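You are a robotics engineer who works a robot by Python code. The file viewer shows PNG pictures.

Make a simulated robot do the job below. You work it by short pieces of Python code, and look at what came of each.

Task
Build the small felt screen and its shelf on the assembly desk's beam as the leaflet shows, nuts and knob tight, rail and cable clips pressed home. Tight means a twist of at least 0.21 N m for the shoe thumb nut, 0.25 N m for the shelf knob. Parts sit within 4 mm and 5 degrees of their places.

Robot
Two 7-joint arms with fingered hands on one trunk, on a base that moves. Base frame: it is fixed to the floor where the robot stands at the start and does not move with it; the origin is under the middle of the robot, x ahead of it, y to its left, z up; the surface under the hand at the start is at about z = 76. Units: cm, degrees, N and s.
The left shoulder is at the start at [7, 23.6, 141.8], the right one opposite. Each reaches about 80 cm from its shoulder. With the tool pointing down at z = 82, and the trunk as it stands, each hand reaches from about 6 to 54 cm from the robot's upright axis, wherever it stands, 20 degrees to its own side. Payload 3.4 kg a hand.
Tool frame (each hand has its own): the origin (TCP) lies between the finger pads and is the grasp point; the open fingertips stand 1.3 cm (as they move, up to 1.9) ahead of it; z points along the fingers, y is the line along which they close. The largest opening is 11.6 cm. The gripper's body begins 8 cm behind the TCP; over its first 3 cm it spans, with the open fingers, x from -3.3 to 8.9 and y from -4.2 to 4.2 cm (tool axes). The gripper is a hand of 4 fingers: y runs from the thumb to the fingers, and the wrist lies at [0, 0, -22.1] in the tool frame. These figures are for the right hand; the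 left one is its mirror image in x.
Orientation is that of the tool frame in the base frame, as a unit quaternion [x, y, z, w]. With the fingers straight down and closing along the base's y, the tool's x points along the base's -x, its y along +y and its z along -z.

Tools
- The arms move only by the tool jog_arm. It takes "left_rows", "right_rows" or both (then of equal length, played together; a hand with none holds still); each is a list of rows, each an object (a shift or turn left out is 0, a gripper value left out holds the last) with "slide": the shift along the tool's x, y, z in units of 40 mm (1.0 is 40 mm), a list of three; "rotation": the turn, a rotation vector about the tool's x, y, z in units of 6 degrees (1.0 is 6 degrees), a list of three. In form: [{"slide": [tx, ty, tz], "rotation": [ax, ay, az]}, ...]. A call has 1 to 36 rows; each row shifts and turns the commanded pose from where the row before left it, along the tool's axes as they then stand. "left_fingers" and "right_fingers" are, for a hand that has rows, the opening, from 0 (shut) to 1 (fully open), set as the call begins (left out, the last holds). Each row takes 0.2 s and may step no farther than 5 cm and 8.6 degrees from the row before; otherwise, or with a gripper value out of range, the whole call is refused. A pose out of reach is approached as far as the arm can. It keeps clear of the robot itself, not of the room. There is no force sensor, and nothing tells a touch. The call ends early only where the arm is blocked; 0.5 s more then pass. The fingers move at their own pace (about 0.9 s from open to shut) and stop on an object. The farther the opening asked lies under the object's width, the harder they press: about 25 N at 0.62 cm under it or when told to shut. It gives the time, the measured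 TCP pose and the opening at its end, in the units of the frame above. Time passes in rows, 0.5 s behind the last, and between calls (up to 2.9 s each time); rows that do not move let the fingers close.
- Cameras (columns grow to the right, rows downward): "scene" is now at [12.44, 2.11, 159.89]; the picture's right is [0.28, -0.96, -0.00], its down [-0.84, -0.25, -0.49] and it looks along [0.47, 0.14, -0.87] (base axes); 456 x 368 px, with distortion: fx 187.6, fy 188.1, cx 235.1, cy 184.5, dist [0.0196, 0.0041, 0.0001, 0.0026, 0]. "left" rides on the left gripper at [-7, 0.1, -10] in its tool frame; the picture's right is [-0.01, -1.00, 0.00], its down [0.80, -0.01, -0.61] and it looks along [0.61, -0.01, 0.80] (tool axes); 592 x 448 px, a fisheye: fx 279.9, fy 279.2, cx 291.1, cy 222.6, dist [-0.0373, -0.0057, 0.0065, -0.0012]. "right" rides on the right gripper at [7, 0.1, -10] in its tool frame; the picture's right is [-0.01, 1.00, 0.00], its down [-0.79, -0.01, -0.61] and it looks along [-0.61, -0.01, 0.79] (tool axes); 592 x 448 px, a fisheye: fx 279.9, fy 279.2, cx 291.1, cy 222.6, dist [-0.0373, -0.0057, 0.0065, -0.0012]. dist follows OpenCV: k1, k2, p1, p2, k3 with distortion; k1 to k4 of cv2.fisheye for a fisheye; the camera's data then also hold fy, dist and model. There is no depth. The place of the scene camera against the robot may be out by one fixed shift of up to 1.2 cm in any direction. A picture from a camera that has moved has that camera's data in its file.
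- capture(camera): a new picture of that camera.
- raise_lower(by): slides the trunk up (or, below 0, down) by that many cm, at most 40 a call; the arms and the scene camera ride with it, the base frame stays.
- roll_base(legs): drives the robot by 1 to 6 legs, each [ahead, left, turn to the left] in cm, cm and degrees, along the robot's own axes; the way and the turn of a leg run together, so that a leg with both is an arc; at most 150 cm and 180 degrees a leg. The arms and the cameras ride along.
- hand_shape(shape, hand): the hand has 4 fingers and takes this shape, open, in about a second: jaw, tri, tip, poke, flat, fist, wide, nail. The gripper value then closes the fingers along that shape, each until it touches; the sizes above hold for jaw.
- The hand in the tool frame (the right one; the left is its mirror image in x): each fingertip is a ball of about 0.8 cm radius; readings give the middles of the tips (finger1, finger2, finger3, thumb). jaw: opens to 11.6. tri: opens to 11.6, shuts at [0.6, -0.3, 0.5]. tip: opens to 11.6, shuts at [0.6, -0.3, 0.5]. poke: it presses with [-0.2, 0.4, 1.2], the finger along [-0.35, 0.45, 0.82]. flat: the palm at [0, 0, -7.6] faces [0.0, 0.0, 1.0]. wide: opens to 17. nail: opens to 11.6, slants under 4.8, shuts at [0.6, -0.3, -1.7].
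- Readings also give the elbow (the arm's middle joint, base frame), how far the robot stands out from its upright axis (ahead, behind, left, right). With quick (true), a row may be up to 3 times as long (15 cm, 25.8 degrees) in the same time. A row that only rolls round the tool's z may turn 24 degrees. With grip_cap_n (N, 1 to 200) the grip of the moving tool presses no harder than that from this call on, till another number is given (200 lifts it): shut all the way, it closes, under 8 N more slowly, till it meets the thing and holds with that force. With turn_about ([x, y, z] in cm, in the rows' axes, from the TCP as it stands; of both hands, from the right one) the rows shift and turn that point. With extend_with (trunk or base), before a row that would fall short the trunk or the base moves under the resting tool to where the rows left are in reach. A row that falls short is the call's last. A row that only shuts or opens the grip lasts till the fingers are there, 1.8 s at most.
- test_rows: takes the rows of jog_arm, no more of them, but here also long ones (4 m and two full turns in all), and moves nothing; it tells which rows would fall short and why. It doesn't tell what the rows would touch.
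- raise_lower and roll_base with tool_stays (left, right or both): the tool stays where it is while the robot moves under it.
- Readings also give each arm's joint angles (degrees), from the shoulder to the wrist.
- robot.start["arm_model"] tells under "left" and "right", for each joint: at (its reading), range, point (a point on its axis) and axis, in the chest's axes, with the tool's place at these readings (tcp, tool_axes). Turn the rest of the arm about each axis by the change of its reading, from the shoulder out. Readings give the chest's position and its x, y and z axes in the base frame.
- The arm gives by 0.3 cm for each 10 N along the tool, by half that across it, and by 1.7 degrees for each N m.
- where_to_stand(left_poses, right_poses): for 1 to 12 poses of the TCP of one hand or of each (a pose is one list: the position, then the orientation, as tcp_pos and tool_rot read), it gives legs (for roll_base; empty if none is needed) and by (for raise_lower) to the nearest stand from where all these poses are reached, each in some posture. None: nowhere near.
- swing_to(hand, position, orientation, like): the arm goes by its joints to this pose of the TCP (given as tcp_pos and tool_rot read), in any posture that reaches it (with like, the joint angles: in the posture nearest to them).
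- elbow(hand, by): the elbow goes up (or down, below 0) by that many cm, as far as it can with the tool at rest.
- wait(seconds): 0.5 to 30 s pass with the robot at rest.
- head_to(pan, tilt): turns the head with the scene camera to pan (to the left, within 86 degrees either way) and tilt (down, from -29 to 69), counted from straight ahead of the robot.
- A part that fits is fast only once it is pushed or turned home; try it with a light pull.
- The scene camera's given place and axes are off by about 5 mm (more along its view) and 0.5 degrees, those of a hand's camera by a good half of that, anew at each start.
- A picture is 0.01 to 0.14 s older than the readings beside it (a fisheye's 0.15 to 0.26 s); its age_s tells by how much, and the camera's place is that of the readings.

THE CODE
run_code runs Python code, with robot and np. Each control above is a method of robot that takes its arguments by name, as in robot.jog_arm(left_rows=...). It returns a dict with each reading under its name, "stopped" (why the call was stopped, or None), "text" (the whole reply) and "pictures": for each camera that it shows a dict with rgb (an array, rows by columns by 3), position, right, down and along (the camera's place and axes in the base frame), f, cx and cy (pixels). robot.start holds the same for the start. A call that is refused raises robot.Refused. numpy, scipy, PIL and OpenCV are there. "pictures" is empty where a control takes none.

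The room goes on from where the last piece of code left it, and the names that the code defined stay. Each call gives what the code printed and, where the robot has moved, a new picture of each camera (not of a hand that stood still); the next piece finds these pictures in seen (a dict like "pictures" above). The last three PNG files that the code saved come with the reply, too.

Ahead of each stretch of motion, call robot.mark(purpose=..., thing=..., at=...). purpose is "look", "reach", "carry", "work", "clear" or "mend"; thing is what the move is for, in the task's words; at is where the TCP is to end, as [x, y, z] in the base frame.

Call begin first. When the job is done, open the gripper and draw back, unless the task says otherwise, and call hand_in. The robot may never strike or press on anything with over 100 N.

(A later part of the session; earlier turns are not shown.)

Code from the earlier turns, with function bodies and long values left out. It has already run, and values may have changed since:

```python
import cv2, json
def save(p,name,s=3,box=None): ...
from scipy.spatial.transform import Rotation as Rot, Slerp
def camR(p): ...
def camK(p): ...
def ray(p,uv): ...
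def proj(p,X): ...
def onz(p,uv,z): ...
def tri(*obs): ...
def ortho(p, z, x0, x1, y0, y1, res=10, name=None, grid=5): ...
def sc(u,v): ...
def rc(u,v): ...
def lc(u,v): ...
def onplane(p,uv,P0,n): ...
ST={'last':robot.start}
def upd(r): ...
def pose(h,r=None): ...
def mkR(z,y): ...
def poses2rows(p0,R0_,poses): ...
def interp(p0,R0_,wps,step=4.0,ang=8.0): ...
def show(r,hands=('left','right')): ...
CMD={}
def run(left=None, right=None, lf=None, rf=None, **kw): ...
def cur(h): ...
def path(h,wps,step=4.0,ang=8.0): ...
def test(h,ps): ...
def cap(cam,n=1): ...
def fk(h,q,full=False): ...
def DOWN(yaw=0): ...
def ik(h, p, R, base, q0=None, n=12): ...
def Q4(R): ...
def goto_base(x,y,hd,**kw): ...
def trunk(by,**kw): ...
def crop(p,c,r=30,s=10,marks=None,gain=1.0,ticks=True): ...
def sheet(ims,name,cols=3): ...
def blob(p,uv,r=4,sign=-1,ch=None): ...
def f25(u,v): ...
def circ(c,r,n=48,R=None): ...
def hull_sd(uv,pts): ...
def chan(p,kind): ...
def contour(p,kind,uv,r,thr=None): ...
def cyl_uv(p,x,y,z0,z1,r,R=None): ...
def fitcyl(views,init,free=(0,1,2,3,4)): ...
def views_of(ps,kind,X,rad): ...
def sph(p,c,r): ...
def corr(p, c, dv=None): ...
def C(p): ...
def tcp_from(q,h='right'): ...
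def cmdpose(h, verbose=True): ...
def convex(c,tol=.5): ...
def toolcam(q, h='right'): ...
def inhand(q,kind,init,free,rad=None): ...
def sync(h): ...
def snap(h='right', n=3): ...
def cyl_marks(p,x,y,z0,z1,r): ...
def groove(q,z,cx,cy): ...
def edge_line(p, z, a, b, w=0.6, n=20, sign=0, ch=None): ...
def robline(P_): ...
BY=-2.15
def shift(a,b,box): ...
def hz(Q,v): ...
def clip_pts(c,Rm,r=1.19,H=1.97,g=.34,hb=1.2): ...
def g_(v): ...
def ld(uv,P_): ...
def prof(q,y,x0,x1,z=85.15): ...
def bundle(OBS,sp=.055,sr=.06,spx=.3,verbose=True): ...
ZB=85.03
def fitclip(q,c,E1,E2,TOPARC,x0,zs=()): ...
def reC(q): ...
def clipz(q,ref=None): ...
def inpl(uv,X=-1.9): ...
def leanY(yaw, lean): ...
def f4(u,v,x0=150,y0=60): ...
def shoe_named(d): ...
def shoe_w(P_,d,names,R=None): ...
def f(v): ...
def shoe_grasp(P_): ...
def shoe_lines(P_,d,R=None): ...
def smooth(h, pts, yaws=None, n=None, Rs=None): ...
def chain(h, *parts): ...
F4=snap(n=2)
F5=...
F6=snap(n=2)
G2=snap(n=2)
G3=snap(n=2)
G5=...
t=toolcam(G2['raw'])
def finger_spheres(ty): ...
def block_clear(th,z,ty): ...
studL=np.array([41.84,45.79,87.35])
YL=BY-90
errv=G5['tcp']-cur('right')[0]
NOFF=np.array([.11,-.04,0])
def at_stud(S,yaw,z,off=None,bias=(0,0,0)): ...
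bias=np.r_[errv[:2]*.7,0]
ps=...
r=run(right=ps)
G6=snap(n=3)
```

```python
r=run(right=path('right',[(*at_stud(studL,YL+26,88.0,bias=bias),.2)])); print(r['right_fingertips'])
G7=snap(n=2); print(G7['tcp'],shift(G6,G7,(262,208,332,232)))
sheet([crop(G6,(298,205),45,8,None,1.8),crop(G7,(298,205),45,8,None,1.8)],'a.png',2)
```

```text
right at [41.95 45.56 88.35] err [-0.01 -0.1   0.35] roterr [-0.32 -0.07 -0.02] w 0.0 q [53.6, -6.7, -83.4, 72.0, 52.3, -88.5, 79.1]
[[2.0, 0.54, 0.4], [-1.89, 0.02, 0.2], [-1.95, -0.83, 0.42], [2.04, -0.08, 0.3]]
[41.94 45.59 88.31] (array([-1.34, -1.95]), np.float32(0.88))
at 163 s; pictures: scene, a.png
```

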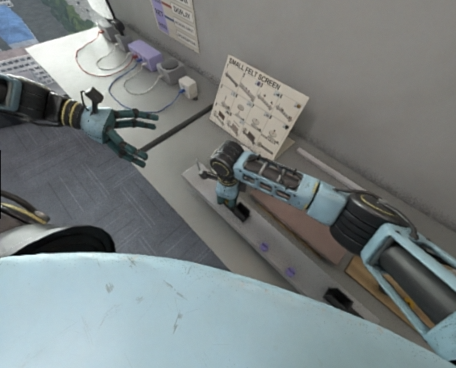

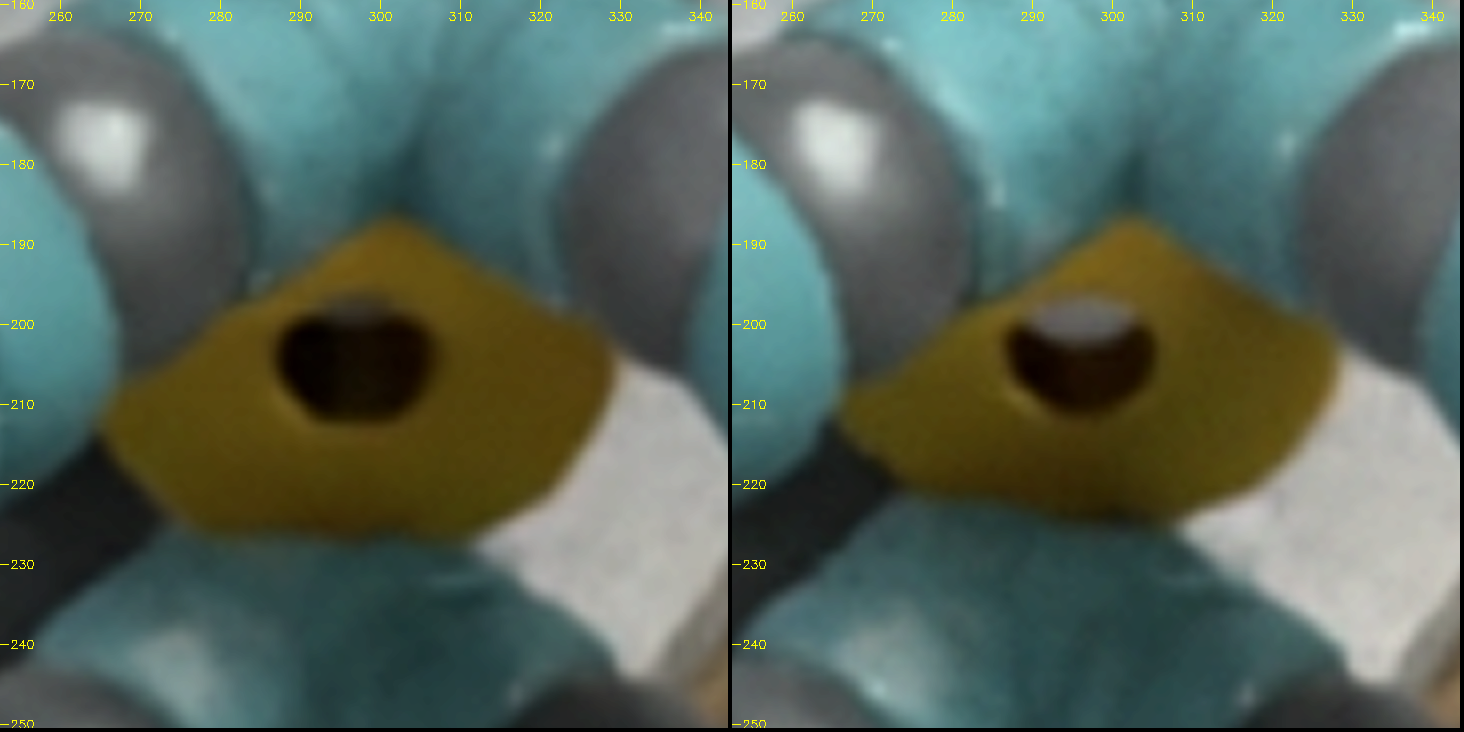

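```python
import inspect
print(bias, NOFF, YL, studL)
print(cur('right'), pose('right'))
p=snap()
save(p,'a.png',2)
```

```text
[-0.03  0.04  0.  ] [ 0.11 -0.04  0.  ] -92.15 [41.84 45.79 87.35]
(array([41.96, 45.66, 88.  ]), Rotation.from_matrix(array([[-0.4 ,  0.91,  0.  ],
                            [ 0.91,  0.4 ,  0.  ],
                            [ 0.  ,  0.  , -1.  ]]))) (array([41.95, 45.56, 88.35]), Rotation.from_matrix(array([[-0.4 ,  0.91,  0.  ],
                            [ 0.91,  0.4 , -0.01],
                            [-0.01, -0.  , -1.  ]])))
at 163 s; pictures: a.png
```

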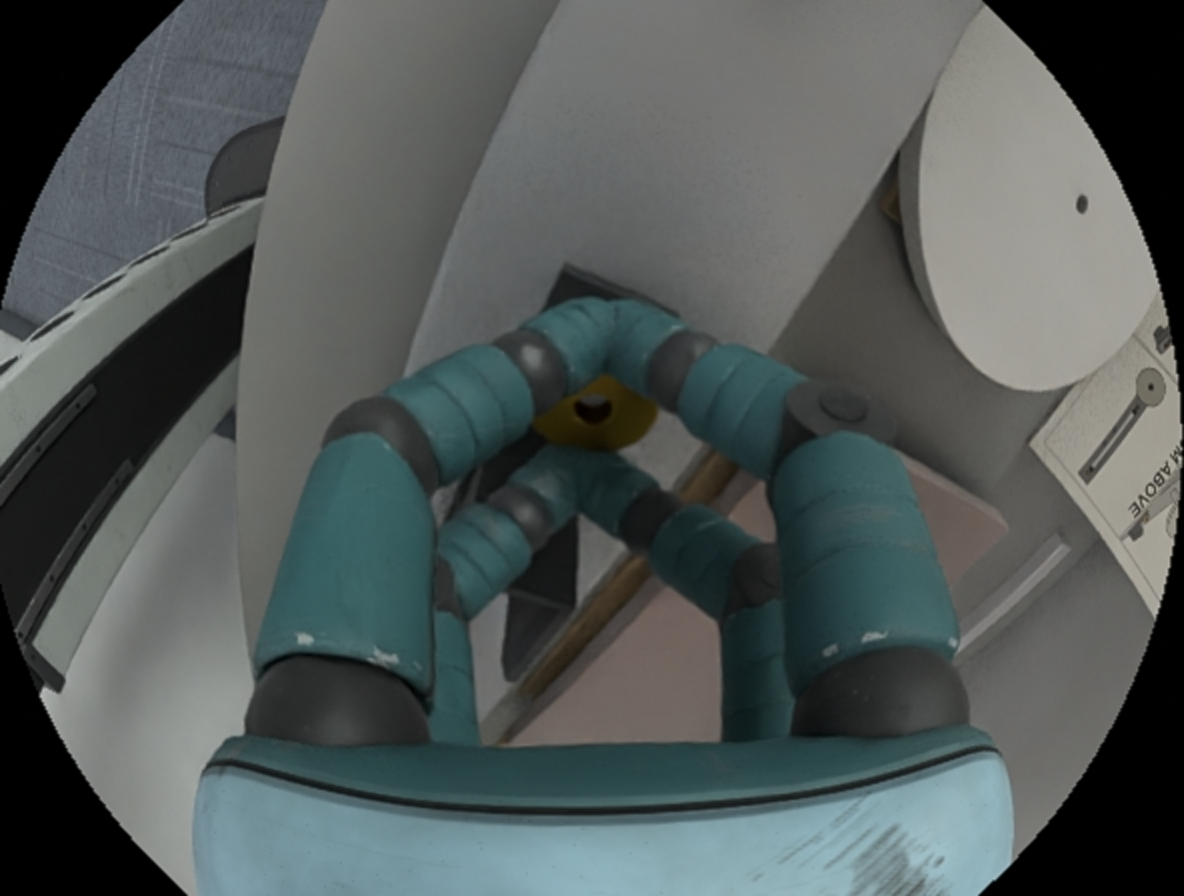

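```python
r=ST['last']
for k in r:
    if 'right' in k and k!='text': print(k, r[k])
for z in (88.3,88.0,87.6,87.15):
    print(z,[ (th,round(block_clear(th,z,0.3),2)) for th in (0,15,26,35,45,60,75,90)])
print(robot.start['arm_model']['right'])
```

```text
right_tcp_pos [41.95, 45.56, 88.35]
right_tool_rot [0.546, 0.838, -0.002, 0.002]
right_width 0.0
right_shape jaw
right_fingertips [[2.0, 0.54, 0.4], [-1.89, 0.02, 0.2], [-1.95, -0.83, 0.42], [2.04, -0.08, 0.3]]
right_joint angles [53.6, -6.7, -83.4, 72.0, 52.3, -88.5, 79.1]
right_elbow [46.47, 15.58, 113.1]
right joints allow a turn about the tool's z of [100.0, -260.0]
88.3 [(0, np.float64(1.26)), (15, np.float64(0.7)), (26, np.float64(0.14)), (35, np.float64(-0.24)), (45, np.float64(-0.44)), (60, np.float64(-0.53)), (75, np.float64(-0.43)), (90, np.float64(-0.11))]
88.0 [(0, np.float64(1.26)), (15, np.float64(0.7)), (26, np.float64(0.13)), (35, np.float64(-0.37)), (45, np.float64(-0.66)), (60, np.float64(-0.74)), (75, np.float64(-0.7)), (90, np.float64(-0.26))]
87.6 [(0, np.float64(1.26)), (15, np.float64(0.7)), (26, np.float64(0.13)), (35, np.float64(-0.41)), (45, np.float64(-0.83)), (60, np.float64(-0.93)), (75, np.float64(-0.83)), (90, np.float64(-0.5))]
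87.15 [(0, np.float64(1.26)), (15, np.float64(0.7)), (26, np.float64(0.13)), (35, np.float64(-0.41)), (45, np.float64(-1.0)), (60, np.float64(-1.0)), (75, np.float64(-1.0)), (90, np.float64(-0.53))]
{'at': [7.43, 28.98, -17.13, 120.34, 33.26, -114.97, -58.96], 'range': [[-66.0, 170.0], [-23.0, 147.0], [-147.0, 147.0], [2.0, 144.0], [-164.0, 164.0], [-115.0, 115.0], [-172.0, 172.0]], 'point': [[6.66, -16.93, 0.02], [6.66, -23.62, 0.02], [7.61, -27.6, -7.09], [12.58, -36.13, -23.74], [21.8, -32.42, -21.78], [37.81, -22.78, -13.02], [37.82, -22.78, -18.52]], 'axis': [[0.0, -1.0, -0.0001], [-0.9913, 0.0, -0.1316], [0.1152, -0.4845, -0.8672], [0.2309, -0.836, 0.4977], [0.7757, 0.467, 0.4246], [0.5152, -0.857, 0.0014], [0.003, 0.0001, -1.0]], 'slides': [False, False, False, False, False, False, False], 'tcp': [37.87, -22.78, -35.16], 'tool_axes': [[-1.0, 0.0005, -0.003], [0.0005, 1.0, 0.0001], [0.003, 0.0001, -1.0]]}
at 163 s; pictures: none, as the robot has not moved
```

```python
pA=snap()
robot.mark(purpose='work',thing='shoe thumb nut',at=[41.9,45.7,88.1])
ps=[at_stud(studL,YL+26-52*t,88.1,bias=bias) for t in np.linspace(0,1,8)[1:]]
r=run(right=ps)
print(r['right_fingertips'])
pB=snap()
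sheet([crop(pA,(298,200),50,6,gain=1.8),crop(pB,(298,200),50,6,gain=1.8)],'a.png',2)
```

```text
right at [41.85 45.6  88.31] err [-0.01 -0.03  0.21] roterr [-0.2  -0.12  0.16] w 0.0 q [47.2, -7.8, -76.3, 72.2, 43.5, -92.7, 127.2]
[[2.01, 0.57, 0.53], [-1.89, 0.02, 0.2], [-1.95, -0.83, 0.42], [2.06, -0.06, 0.12]]
at 165 s; pictures: scene, right, a.png
```

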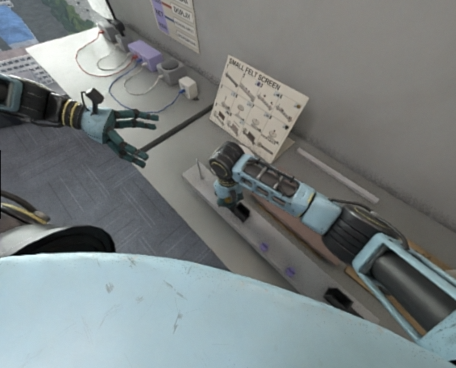

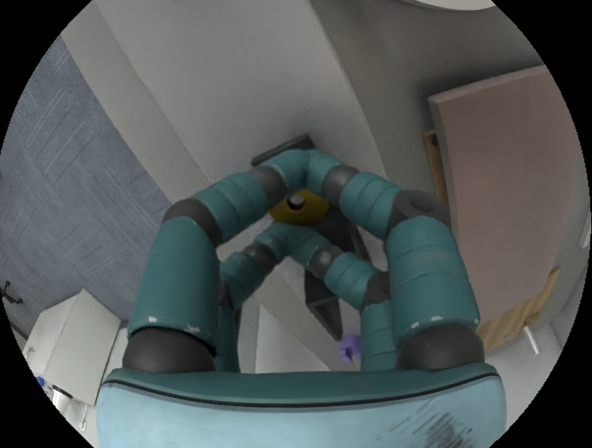

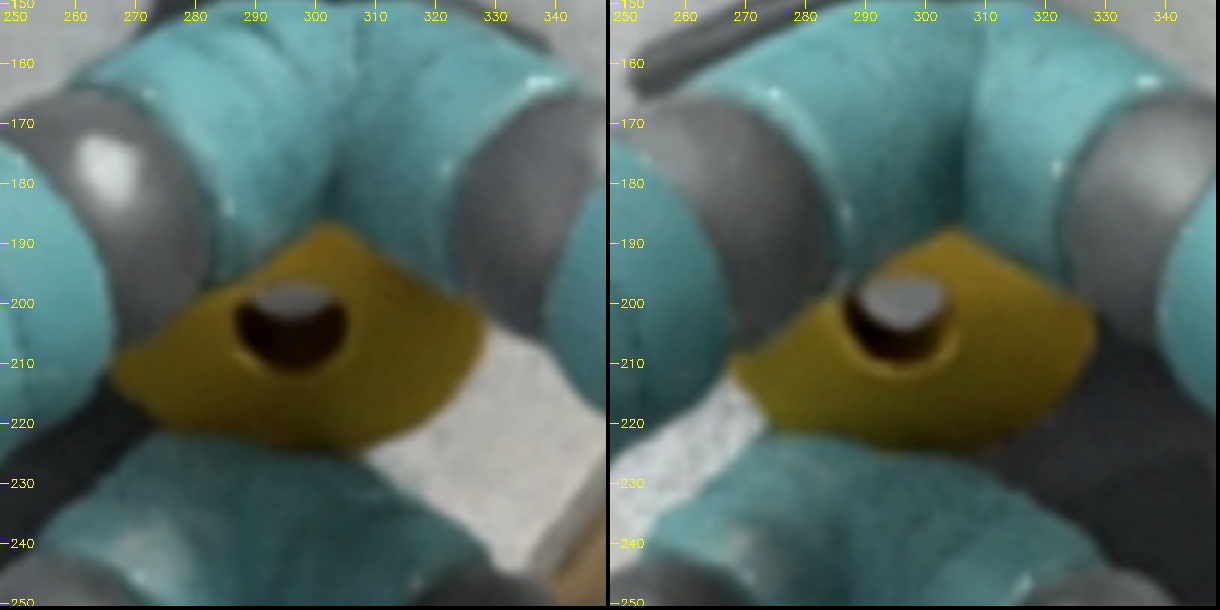

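```python
def fs2(ty_rear,ty_front):
    a=finger_spheres(ty_rear); b=finger_spheres(ty_front)
    return np.r_[a[a[:,0]<0],b[b[:,0]>0]]
def clear2(th,z,tyr,tyf,tilt=0):
    S=fs2(tyr,tyf); P_=S[:,:3]+[1.9,0,.45]
    P_=Rot.from_euler('y',tilt,degrees=True).apply(P_)   # + = wrist leans to +x (away from block)
    P_=Rot.from_euler('z',th,degrees=True).apply(P_)+[0,0,z]
    lo=np.array([-8.46,-1.46,ZB]);hi=np.array([-4.03,1.46,ZB+5.26]); return (np.linalg.norm(P_-np.clip(P_,lo,hi),axis=1)-S[:,3]).min(), (P_[:,2]-S[:,3]).min()
for zt in (87.7,86.6):
  for nm,a,b in (('open',2.5,2.5),('shut',1.95,.4)):
    print(zt,nm,[(th,round(clear2(th,zt,a,b)[0],2)) for th in (0,40,50,55,60,65,70,80,90)])
```

```text
87.7 open [(0, np.float64(3.36)), (40, np.float64(1.24)), (50, np.float64(0.54)), (55, np.float64(0.19)), (60, np.float64(-0.17)), (65, np.float64(-0.52)), (70, np.float64(-0.75)), (80, np.float64(-0.83)), (90, np.float64(-0.83))]
87.7 shut [(0, np.float64(3.26)), (40, np.float64(1.21)), (50, np.float64(0.56)), (55, np.float64(0.22)), (60, np.float64(-0.12)), (65, np.float64(-0.41)), (70, np.float64(-0.56)), (80, np.float64(-0.63)), (90, np.float64(-0.68))]
86.6 open [(0, np.float64(3.36)), (40, np.float64(1.24)), (50, np.float64(0.54)), (55, np.float64(0.18)), (60, np.float64(-0.18)), (65, np.float64(-0.54)), (70, np.float64(-0.9)), (80, np.float64(-0.98)), (90, np.float64(-0.98))]
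86.6 shut [(0, np.float64(3.26)), (40, np.float64(1.21)), (50, np.float64(0.52)), (55, np.float64(0.16)), (60, np.float64(-0.2)), (65, np.float64(-0.56)), (70, np.float64(-0.92)), (80, np.float64(-1.0)), (90, np.float64(-1.0))]
at 165 s; pictures: none, as the robot has not moved
```

```python
print(block_clear(26,88.1,2.5),block_clear(26,88.1,1.5))
OFF1=np.array([-1.9,0,0])
bias=np.array([-0.03,0.04,0])
robot.mark(purpose='work',thing='shoe thumb nut',at=list(at_stud(studL,YL+52,88.0,OFF1,bias)[0]))
p0=cur('right')
r=run(right=[p0]*6,rf=0.3)
print(r['right_fingertips'])
pC=snap()
sheet([crop(pC,(298,200),60,8,gain=1.6)],'a.png',1)
```

```text
0.2159481629002663 0.17085441179823935
right at [41.8  45.59 88.12] err [-0.06 -0.04  0.02] roterr [ 0.02 -0.26  0.16] w 3.53 q [47.0, -7.7, -76.5, 72.4, 43.3, -92.4, 127.4]
[[1.93, 2.46, 0.5], [-1.92, 2.62, 0.52], [-2.04, -2.5, 0.5], [1.91, -2.62, 0.57]]
at 167 s; pictures: scene, right, a.png
```

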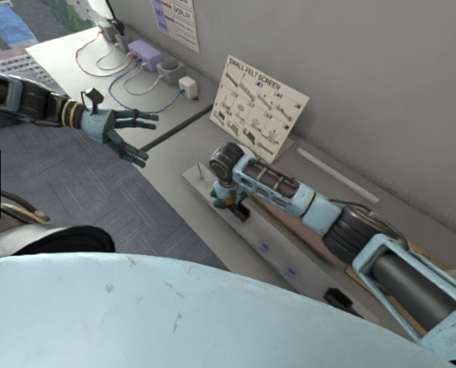

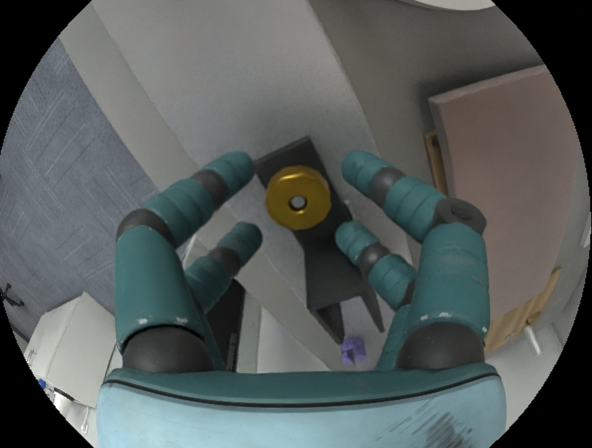

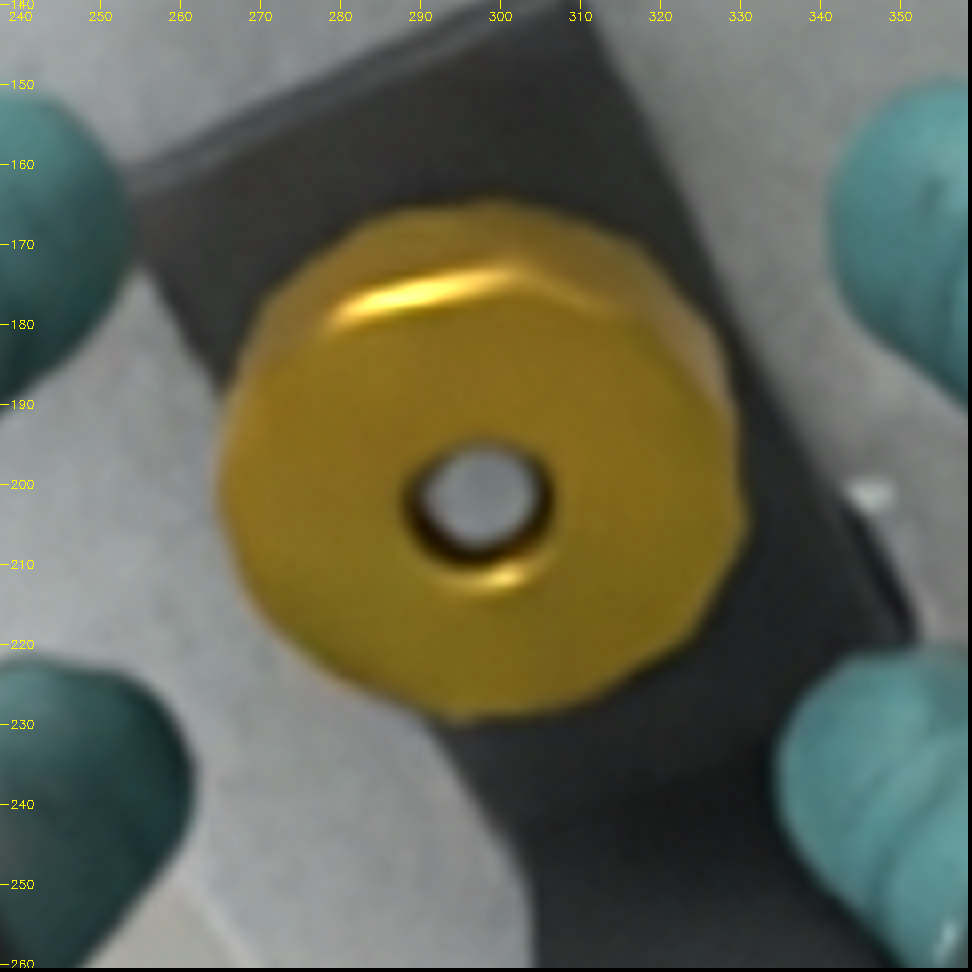

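```python
ps=[]
for t in np.linspace(0,1,12)[1:]:
    th=-26+78*t; s=min(1,t*1.6); off=NOFF*(1-s)+OFF1*s
    ps.append(at_stud(studL,YL+th,88.1-0.7*max(0,(t-.3)/.7),off,bias))
def clear_pose(P_,R_,S_,tyr,tyf,sign=1):
    S=fs2(tyr,tyf); L=S[:,:3]*[1,1,-1]; W=P_+R_.apply(L)
    ub=np.array([-np.sin(np.radians(BY)),np.cos(np.radians(BY)),0])*sign; nb=np.array([ub[1],-ub[0],0])
    d=W-np.r_[S_[:2],0]; Q=np.stack([d@ub,d@nb,W[:,2]],1)
    lo=np.array([-8.46,-1.46,ZB]);hi=np.array([-4.03,1.46,ZB+5.26]); return (np.linalg.norm(Q-np.clip(Q,lo,hi),axis=1)-S[:,3]).min()
print([round(clear_pose(a,b,studL,2.56,2.56),2) for a,b in ps], ps[-1][0])
test('right',ps)
```

```text
[np.float64(0.78), np.float64(1.42), np.float64(2.05), np.float64(2.41), np.float64(2.37), np.float64(2.33), np.float64(2.2), np.float64(1.79), np.float64(1.34), np.float64(0.86), np.float64(0.35)] [40.42 46.98 87.4 ]
11 every row is in reach
at 167 s; pictures: scene
```

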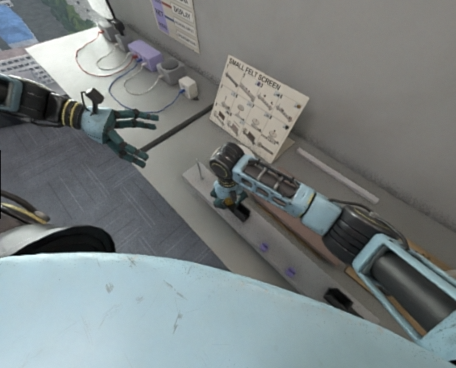

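```python
r=run(right=ps)
pD=snap()
def nutmarks(p,S,zt): return [(proj(p,circ([S[0],S[1],zt],1.41)),(0,255,0)),(proj(p,circ([S[0],S[1],zt-1.0],1.41)),(0,255,255)),(proj(p,circ([S[0],S[1],87.35],.35,16)),(255,0,0))]
sheet([crop(q,proj(q,[studL[0],studL[1],87.2]),50,6,nutmarks(q,studL,87.5),gain=1.6) for q in (pC,pD)],'a.png',2)
```

```text
right at [40.45 47.02 87.56] err [0.03 0.04 0.16] roterr [-0.11  0.04  0.02] w 3.53 q [55.6, -10.4, -87.8, 67.7, 55.3, -85.0, 54.8]
at 170 s; pictures: scene, right, a.png
```

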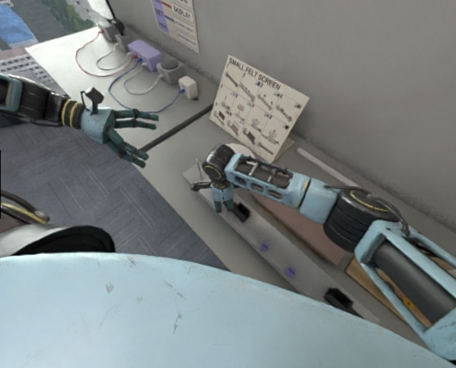

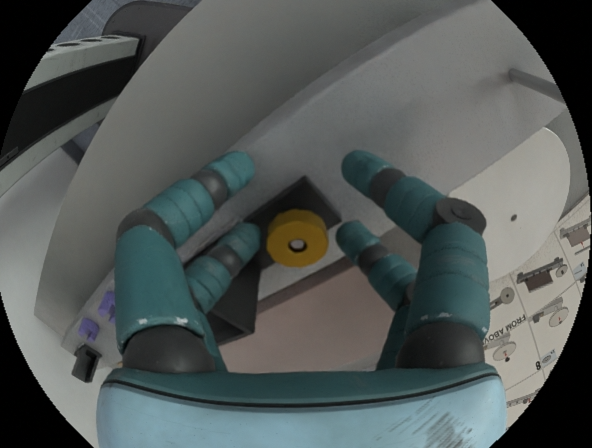

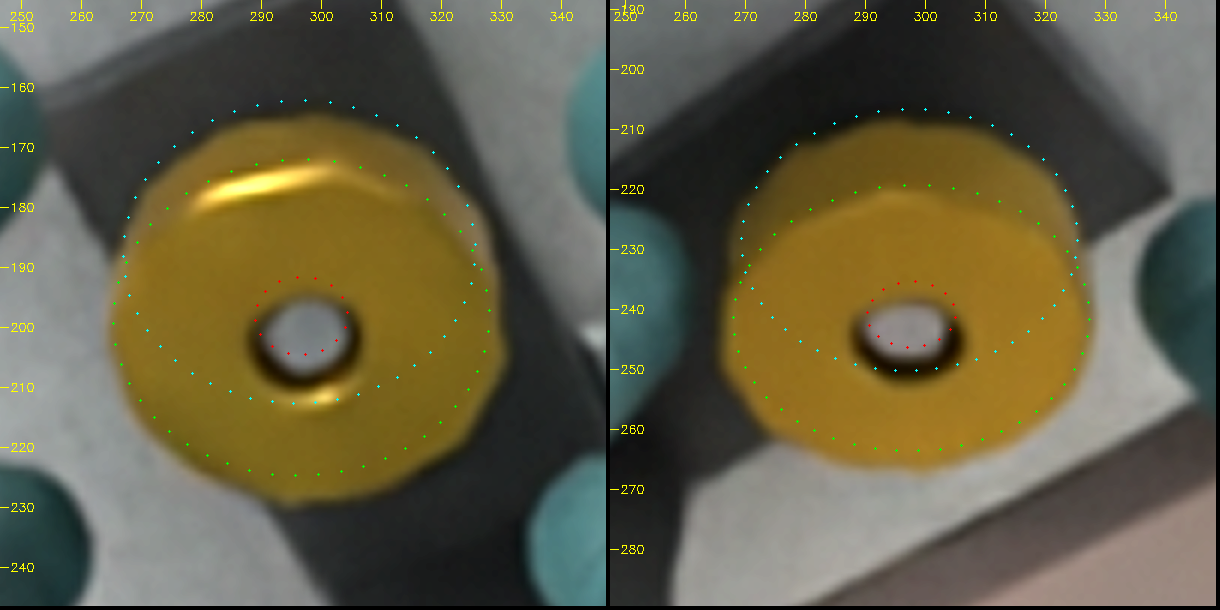

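```python
robot.mark(purpose='work',thing='shoe thumb nut',at=list(at_stud(studL,YL-52,87.3,OFF1,bias)[0]))
t0=ST['last']['time_s']
r=run(right=[cur('right')],rf=0.0,grip_cap_n=15)
print(r['time_s']-t0,r['right_fingertips'])
pE=snap()
sheet([crop(q,(297,238),60,5,gain=1.6) for q in (pD,pE)],'a.png',2)
```

```text
right at [40.46 47.04 87.51] err [0.04 0.06 0.11] roterr [-0.04 -0.11  0.16] w 0.93 q [55.5, -10.4, -87.8, 67.6, 55.3, -84.9, 54.8]
5.100000000000023 [[1.88, 0.45, 0.29], [-1.83, 1.9, 0.38], [-1.97, -2.17, 0.44], [1.92, -0.43, 0.29]]
at 175 s; pictures: scene, right, a.png
```

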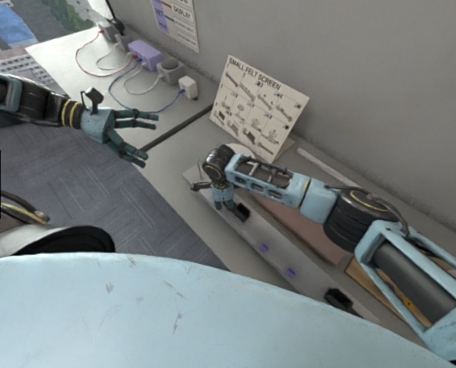

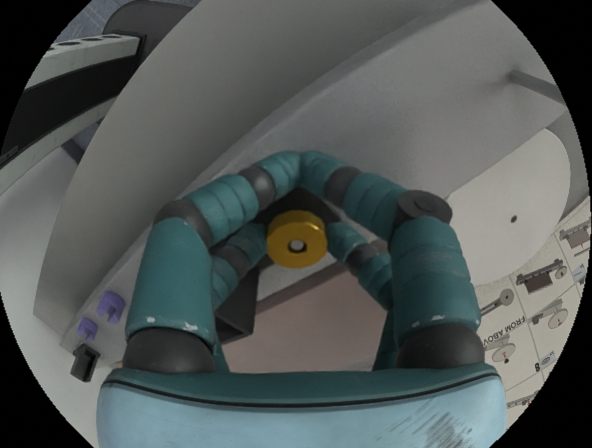

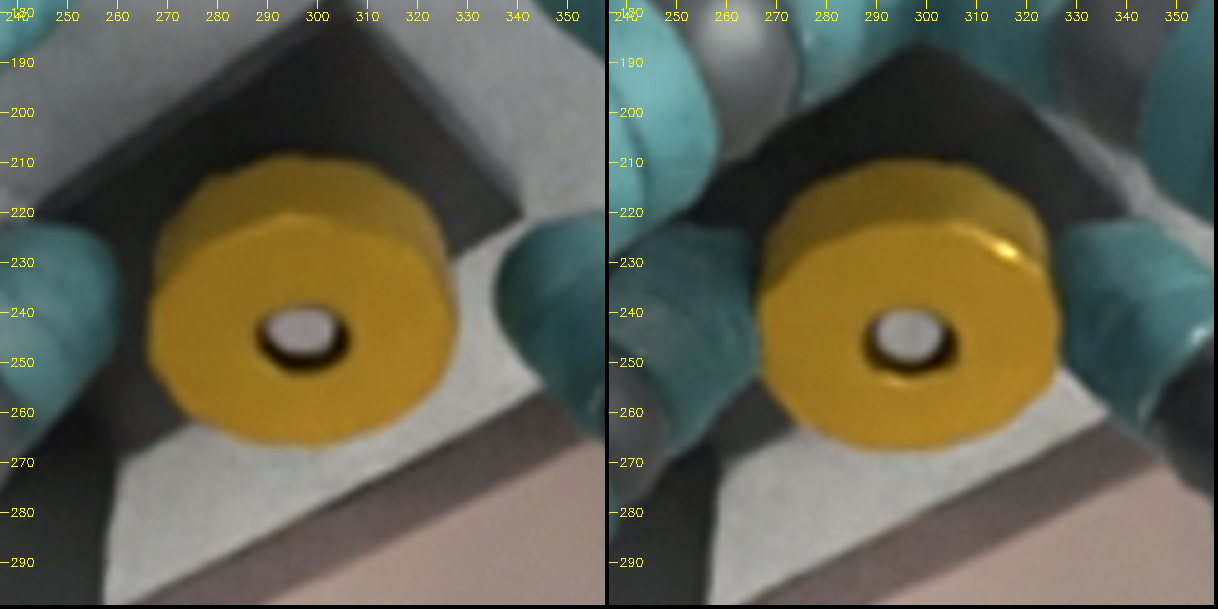

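```python
ps=[at_stud(studL,YL+52-104*t,87.4-.1*t,OFF1,bias) for t in np.linspace(0,1,14)[1:]]
t0=ST['last']['time_s']
r=run(right=ps)
print(r['time_s']-t0,r['right_fingertips'])
pF=snap()
sheet([crop(q,(297,238),50,6,gain=1.6) for q in (pE,pF)],'a.png',2)
```

```text
right at [43.43 46.8  87.37] err [ 0.02 -0.06  0.07] roterr [-0.18 -0.18 -0.21] w 0.92 q [45.9, -11.2, -72.4, 64.5, 39.8, -91.1, 148.2]
5.199999999999989 [[1.88, 0.45, 0.29], [-1.83, 1.9, 0.38], [-1.91, -1.89, 0.4], [1.92, -0.43, 0.29]]
at 180 s; pictures: scene, right, a.png
```

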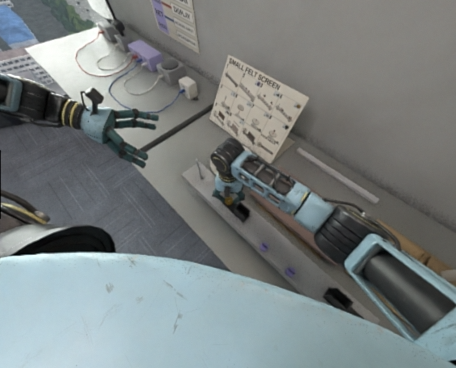

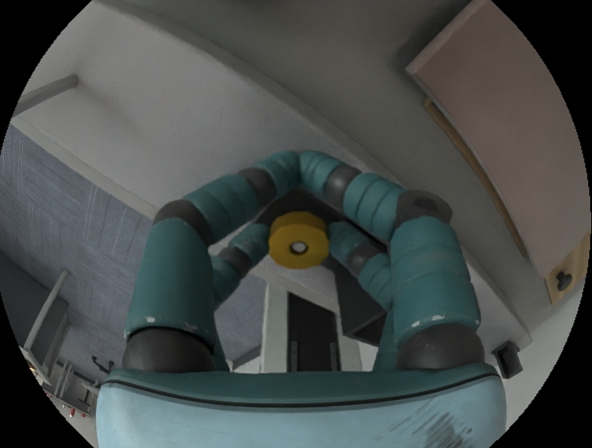

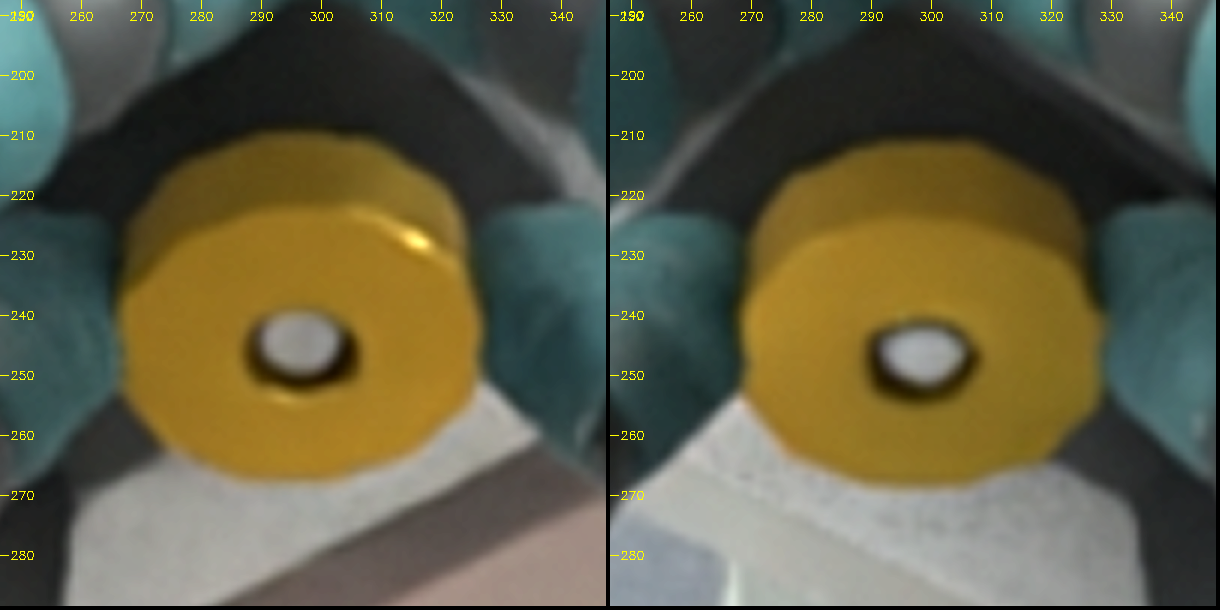

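```python
import datetime; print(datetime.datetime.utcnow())
def still(h,f,n=1,**kw):
    r=upd(robot.jog_arm(**{h+'_rows':[{}]*n,h+'_fingers':f},**kw)); return r
def roll(h,deg,dz=0.,about=(0,0,0),n=None,f=None,pre=0,**kw):
    # roll about the tool's z through the point 'about'; + = clockwise seen from above for a hand that points down
    n=n or int(np.ceil(abs(deg)/21.5))
    rows=[{}]*pre+[{'rotation':[0,0,deg/n/6]} for i in range(n)]
    if dz: rows=rows+[{'slide':[0,0,dz/4]}]
    a={h+'_rows':rows,'turn_about':list(map(float,about))}
    if f is not None: a[h+'_fingers']=f
    p,R=cur(h); c=p+R.apply(about); R2=R*Rot.from_euler('z',deg,degrees=True)
    r=upd(robot.jog_arm(**a,**kw))
    CMD[h]=(c-R2.apply(about)+R2.apply([0,0,dz]),R2)
    pm,Rm=pose(h); r['e']=pm-CMD[h][0]; r['er']=np.degrees((Rm*R2.inv()).as_rotvec())
    if r['stopped']: print('STOPPED',r['stopped'])
    return r
t0=ST['last']['time_s']
r=still('right',0.29); print(r['time_s']-t0,r['right_fingertips']); t0=r['time_s']
assert r['right_fingertips'][1][1]>2.3 and r['right_fingertips'][2][1]<-2.3
r=roll('right',-104,about=OFF1); print(r['time_s']-t0,r['e'],r['er']); t0=r['time_s']
pG=snap(n=2)
r=still('right',0.14); print(r['time_s']-t0,r['right_fingertips']); t0=r['time_s']
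r=roll('right',104,about=OFF1); print(r['time_s']-t0,r['e'],r['er'],r['right_fingertips']); t0=r['time_s']
pH=snap()
sheet([crop(q,(297,238),50,6,gain=1.6) for q in (pD,pG,pF,pH)],'a.png',2)
```

```text
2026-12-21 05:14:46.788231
3.0999999999999943 [[1.89, 2.51, 0.45], [-1.86, 2.57, 0.51], [-1.89, -2.43, 0.41], [1.9, -2.42, 0.51]]
Traceback (most recent call last):
  File "code110", line 21, in <module>
    r=roll('right',-104,about=OFF1); print(r['time_s']-t0,r['e'],r['er']); t0=r['time_s']
  File "code110", line 13, in roll
    r=upd(robot.jog_arm(**a,**kw))
          ~~~~~~~~~~~~~^^^^^^^^^^
Refused: row 1 steps farther than a row can; nothing moved
at 183 s; pictures: scene, right
```

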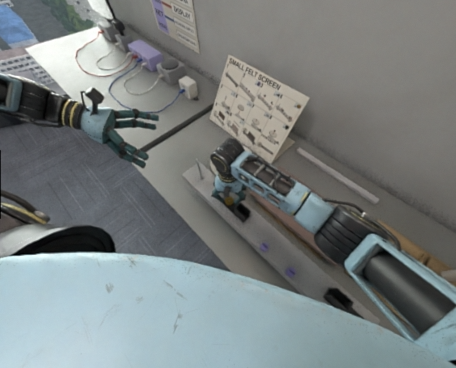

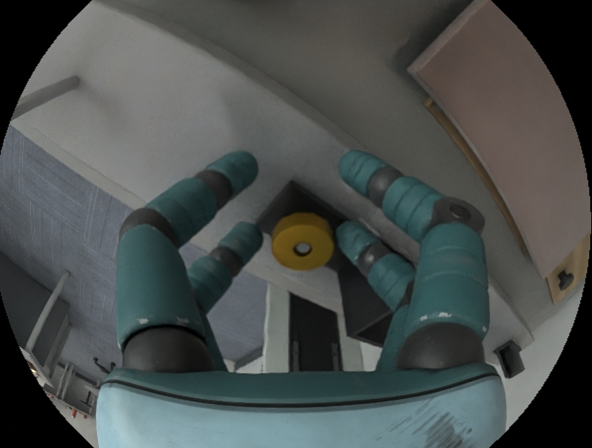

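```python
pG0=snap()
def nutinfo(p,c=(298,240),R_=45):
    im=p['rgb'].astype(float); s=6
    x0,y0=c[0]-R_,c[1]-R_; M=np.array([[1/s,0,x0-.5+.5/s],[0,1/s,y0-.5+.5/s]]); n=(2*R_+1)*s
    z=cv2.warpAffine(im.astype(np.float32),M,(n,n),flags=cv2.INTER_CUBIC|cv2.WARP_INVERSE_MAP)
    ye=(z[...,0]-z[...,2])/(z.sum(2)+30)
    m=(ye>.2).astype(np.uint8); nl,lab,st,_=cv2.connectedComponentsWithStats(m); k=1+np.argmax(st[1:,4]); m=(lab==k).astype(np.uint8)
    cs,hi=cv2.findContours(m,cv2.RETR_CCOMP,cv2.CHAIN_APPROX_NONE)
    cs=sorted(cs,key=lambda a:-cv2.contourArea(a))
    f=lambda a:(np.array(a,float)+.5)/s-.5+[x0,y0]
    mo=cv2.moments(cs[0]); oc=f([mo['m10']/mo['m00'],mo['m01']/mo['m00']])
    hm=np.zeros_like(m); cv2.drawContours(hm,[cs[1]],-1,1,-1); mh=cv2.moments(hm); hc=f([mh['m10']/mh['m00'],mh['m01']/mh['m00']])
    b=z[...,2]*hm; th=np.percentile(b[hm>0],90)*.55; sm=(b>th).astype(np.uint8); ms=cv2.moments(sm); sc=f([ms['m10']/ms['m00'],ms['m01']/ms['m00']])
    return dict(out=oc,hole=hc,stud=sc,d=sc[1]-hc[1],area=mo['m00']/s/s,sa=ms['m00']/s/s)
for q in (pD,pE,pF,pG0): print(nutinfo(q),q['tcp'])
sheet([crop(q,(297,238),50,6,gain=1.6) for q in (pD,pG0)],'a.png',2)
```

```text
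{'out': array([296.38, 238.07]), 'hole': array([296.98, 243.87]), 'stud': array([296.9 , 243.54]), 'd': np.float64(-0.32403438071827395), 'area': 2831.819444444445, 'sa': 92.1111111111111} [40.43 47.   87.47]
{'out': array([296.18, 238.82]), 'hole': array([296.6 , 244.67]), 'stud': array([296.51, 244.34]), 'd': np.float64(-0.32542990666874516), 'area': 2826.6666666666665, 'sa': 101.0} [40.41 47.01 87.45]
{'out': array([298.01, 239.89]), 'hole': array([298.43, 246.51]), 'stud': array([298.58, 246.54]), 'd': np.float64(0.03303976945244358), 'area': 2813.125, 'sa': 86.80555555555556} [43.39 46.86 87.32]
{'out': array([302.26, 241.01]), 'hole': array([302.64, 247.54]), 'stud': array([302.68, 247.38]), 'd': np.float64(-0.16078343066232037), 'area': 2847.055555555555, 'sa': 102.5} [43.29 47.13 87.38]
at 183 s; pictures: a.png
```

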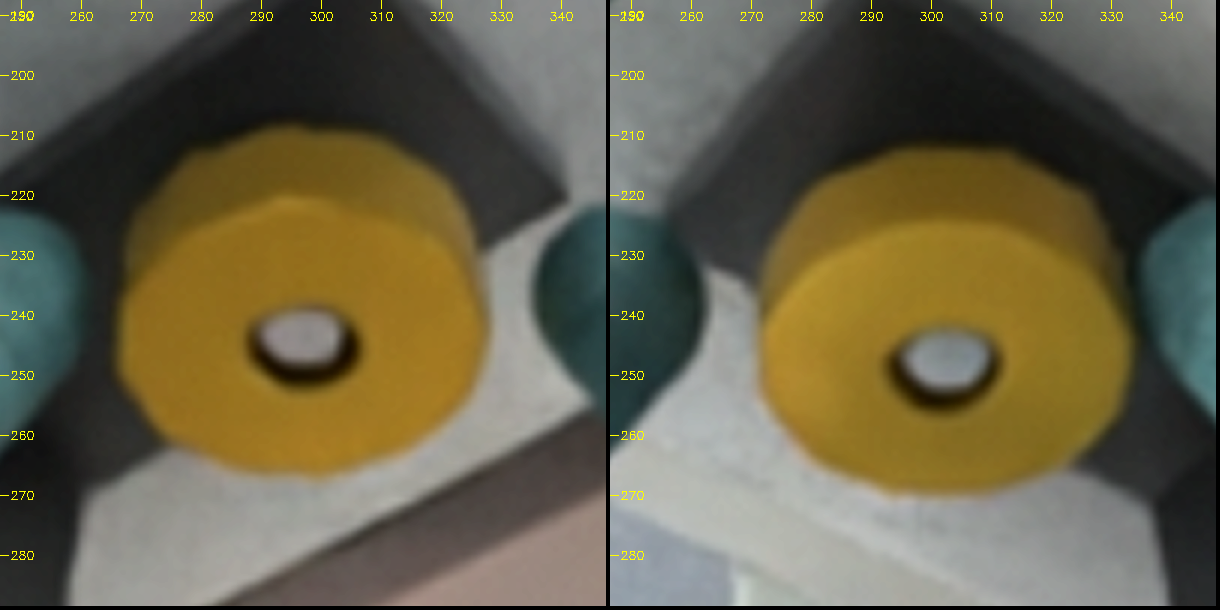

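```python
print(cur('right')[0],pose('right')[0],cmdpose('right'), np.degrees((pose('right')[1]*cur('right')[1].inv()).as_rotvec()))
print(ST['last']['text'][:1500])
P_,R_=pose('right'); S=fs2(2.5,2.5); W=P_+R_.apply(S[:,:3]*[1,1,-1])
ub=np.array([-np.sin(np.radians(BY)),np.cos(np.radians(BY)),0]); nb=np.array([ub[1],-ub[0],0])
def blockpts(S_,sign=1):
    o=[]
    for s in (-1.46,1.46):
        for t in np.linspace(0,1,15):
            o.append(np.r_[S_[:2],0]-ub*sign*4.03+nb*s+[0,0,ZB+5.26*t]); o.append(np.r_[S_[:2],0]-ub*sign*(4.03+4.43*t)+nb*s+[0,0,ZB+5.26])
    return np.array(o)
sheet([crop(pG0,(370,280),90,6,[(proj(pG0,W),(255,0,0)),(proj(pG0,blockpts(studL)),(0,255,0))],gain=2.2)],'a.png',1)
```

```text
[43.41 46.86 87.3 ] [43.24 47.09 87.43] [43.33 46.82 87.37] [ 0.07 -0.22  0.01]
time_s: 183.1
left_tcp_pos: [33.09, 66.5, 109.08]
left_tool_rot: [0.349, 0.796, -0.195, 0.454]
left_width: 11.57
left_shape: jaw
left_fingertips: [[-1.89, 6.68, 0.57], [1.93, 6.59, 0.48], [1.97, -6.65, 0.45], [-1.96, -6.61, 0.45]]
left_joint angles: [-16.6, 128.8, -33.8, 105.8, -155.3, -62.6, -47.3]
left_elbow: [5.49, 66.01, 143.32]
right_tcp_pos: [43.24, 47.09, 87.43]
right_tool_rot: [0.952, 0.308, 0.002, 0.0]
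right_width: 3.25
right_shape: jaw
right_fingertips: [[1.89, 2.51, 0.45], [-1.86, 2.57, 0.51], [-1.89, -2.43, 0.41], [1.9, -2.42, 0.51]]
right_joint angles: [45.8, -11.2, -72.5, 64.8, 39.8, -91.1, 148.3]
right_elbow: [43.3, 16.31, 110.98]
right joints allow a turn about the tool's z of: [20.0, -330.0]
trunk travel left (down, up): [-79.5, 14.5]
robot x, y, heading: [12.64, 18.95, 25.6]
stands out: [49.3, 26.3, 57.6, 29.5]
chest position: [12.97, 19.11, 128.8]
chest axes: [[0.9003, 0.4352, -0.0021], [-0.4352, 0.9003, -0.0019], [0.0011, 0.0027, 1.0]]
head pan, tilt: [16.5, 60.5]
at 183 s; pictures: scene, a.png
```

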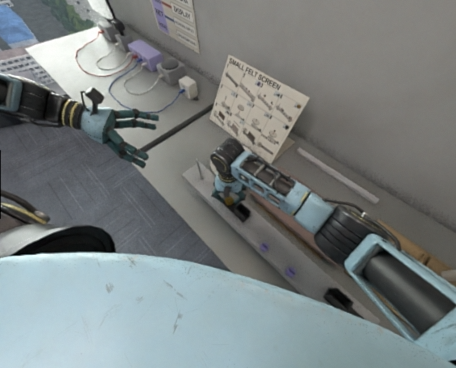

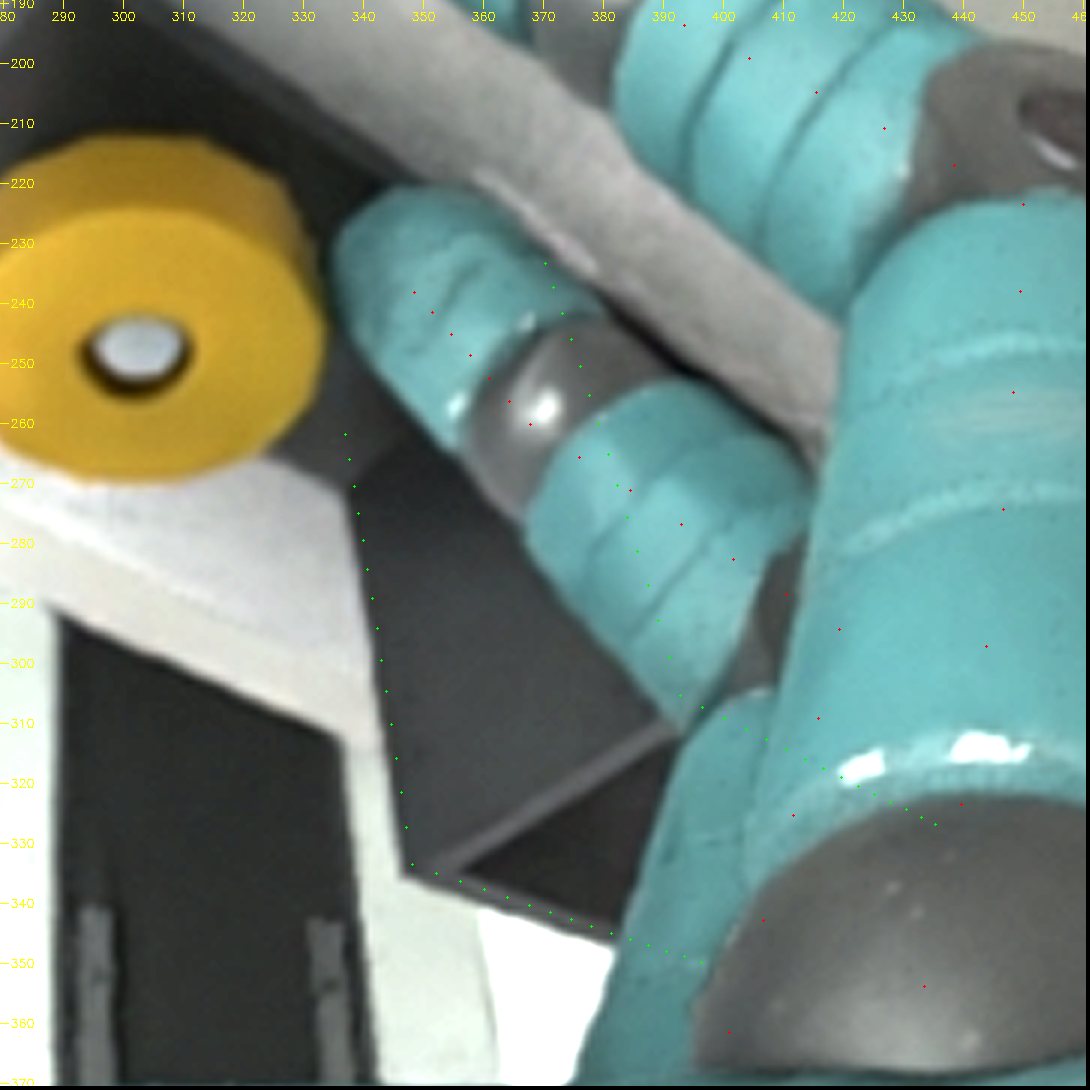

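```python
def arc(S,y0,y1,z0,z1,off=OFF1,b=None,step=8.4):
    n=int(np.ceil(abs(y1-y0)/step)); b=bias if b is None else b
    return [at_stud(S,y0+(y1-y0)*t,z0+(z1-z0)*t,off,b) for t in np.linspace(0,1,n+1)[1:]]
import io,contextlib
def qrun(**kw):
    with contextlib.redirect_stdout(io.StringIO()): r=run(**kw)
    h='right' if kw.get('right') else 'left'
    pm,Rm=pose(h); r['e']=np.round(pm-CMD[h][0],2); r['er']=np.round(np.degrees((Rm*CMD[h][1].inv()).as_rotvec()),2)
    if r['stopped']: print('STOPPED',r['stopped'])
    return r
LOG=[]
def stroke(S,yc,z,a0,a1,dz=.04,fo=.29,fc=.12,capn=15,back_from=None,cc=(298,240),off=OFF1,b=None):
    # hand is open at yaw back_from: turn back, pinch, turn
    r=qrun(right=arc(S,back_from,yc+a0,cur('right')[0][2],z,off,b)); e0=r['e']
    po=snap(n=2); no=nutinfo(po,cc)
    r=still('right',fc,grip_cap_n=capn); f0=r['right_fingertips']
    r=qrun(right=arc(S,yc+a0,yc+a1,z,z-dz,off,b)); f1=r['right_fingertips']
    pc=snap(n=2); nc=nutinfo(pc,cc)
    print('t',r['time_s'],'e0',e0,'open hole',no['hole'].round(1),'d %.2f'%no['d'],'| end e',r['e'],'er',r['er'],'hole',nc['hole'].round(1),'\n   tips',f0[1],f0[2],'->',f1[1],f1[2])
    LOG.append((po,pc,r)); return r
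def release(fo=.29):
    r=still('right',fo); f=r['right_fingertips']
    if not(f[1][1]>2.25 and f[2][1]<-2.25): r=still('right',fo,3); print('late',f,r['right_fingertips'])
    pm,Rm=pose('right'); print('   released, e',np.round(pm-cur('right')[0],2))
robot.mark(purpose='work',thing='shoe thumb nut',at=list(at_stud(studL,YL-46,87.3,OFF1,bias)[0]))
stroke(studL,YL,87.35,46,-46,back_from=YL-52)
release()
stroke(studL,YL,87.31,46,-46,back_from=YL-46)
sheet([crop(q,(297,238),40,6,gain=1.6) for q in (pD,LOG[0][0],LOG[1][0],pF,LOG[0][1],LOG[1][1])],'a.png',3)
```

```text
t 190.8 e0 [ 0.08  0.04 -0.01] open hole [296.4 246. ] d -0.04 | end e [ 0.1  -0.09 -0.04] er [ 0.08 -0.21  0.24] hole [297.8 247.3] 
   tips [-1.87, 2.01, 0.56] [-1.85, -2.02, 0.47] -> [-1.84, 1.85, 0.48] [-1.98, -1.89, 0.48]
   released, e [-0.07  0.01 -0.06]
t 199.3 e0 [-0.13  0.02  0.03] open hole [298.6 245.9] d -0.03 | end e [-0.04 -0.07  0.14] er [0.03 0.25 0.2 ] hole [298.4 246.8] 
   tips [-1.87, 2.02, 0.48] [-1.98, -1.98, 0.53] -> [-1.85, 2.0, 0.4] [-1.98, -1.98, 0.53]
at 199 s; pictures: scene, right, a.png
```

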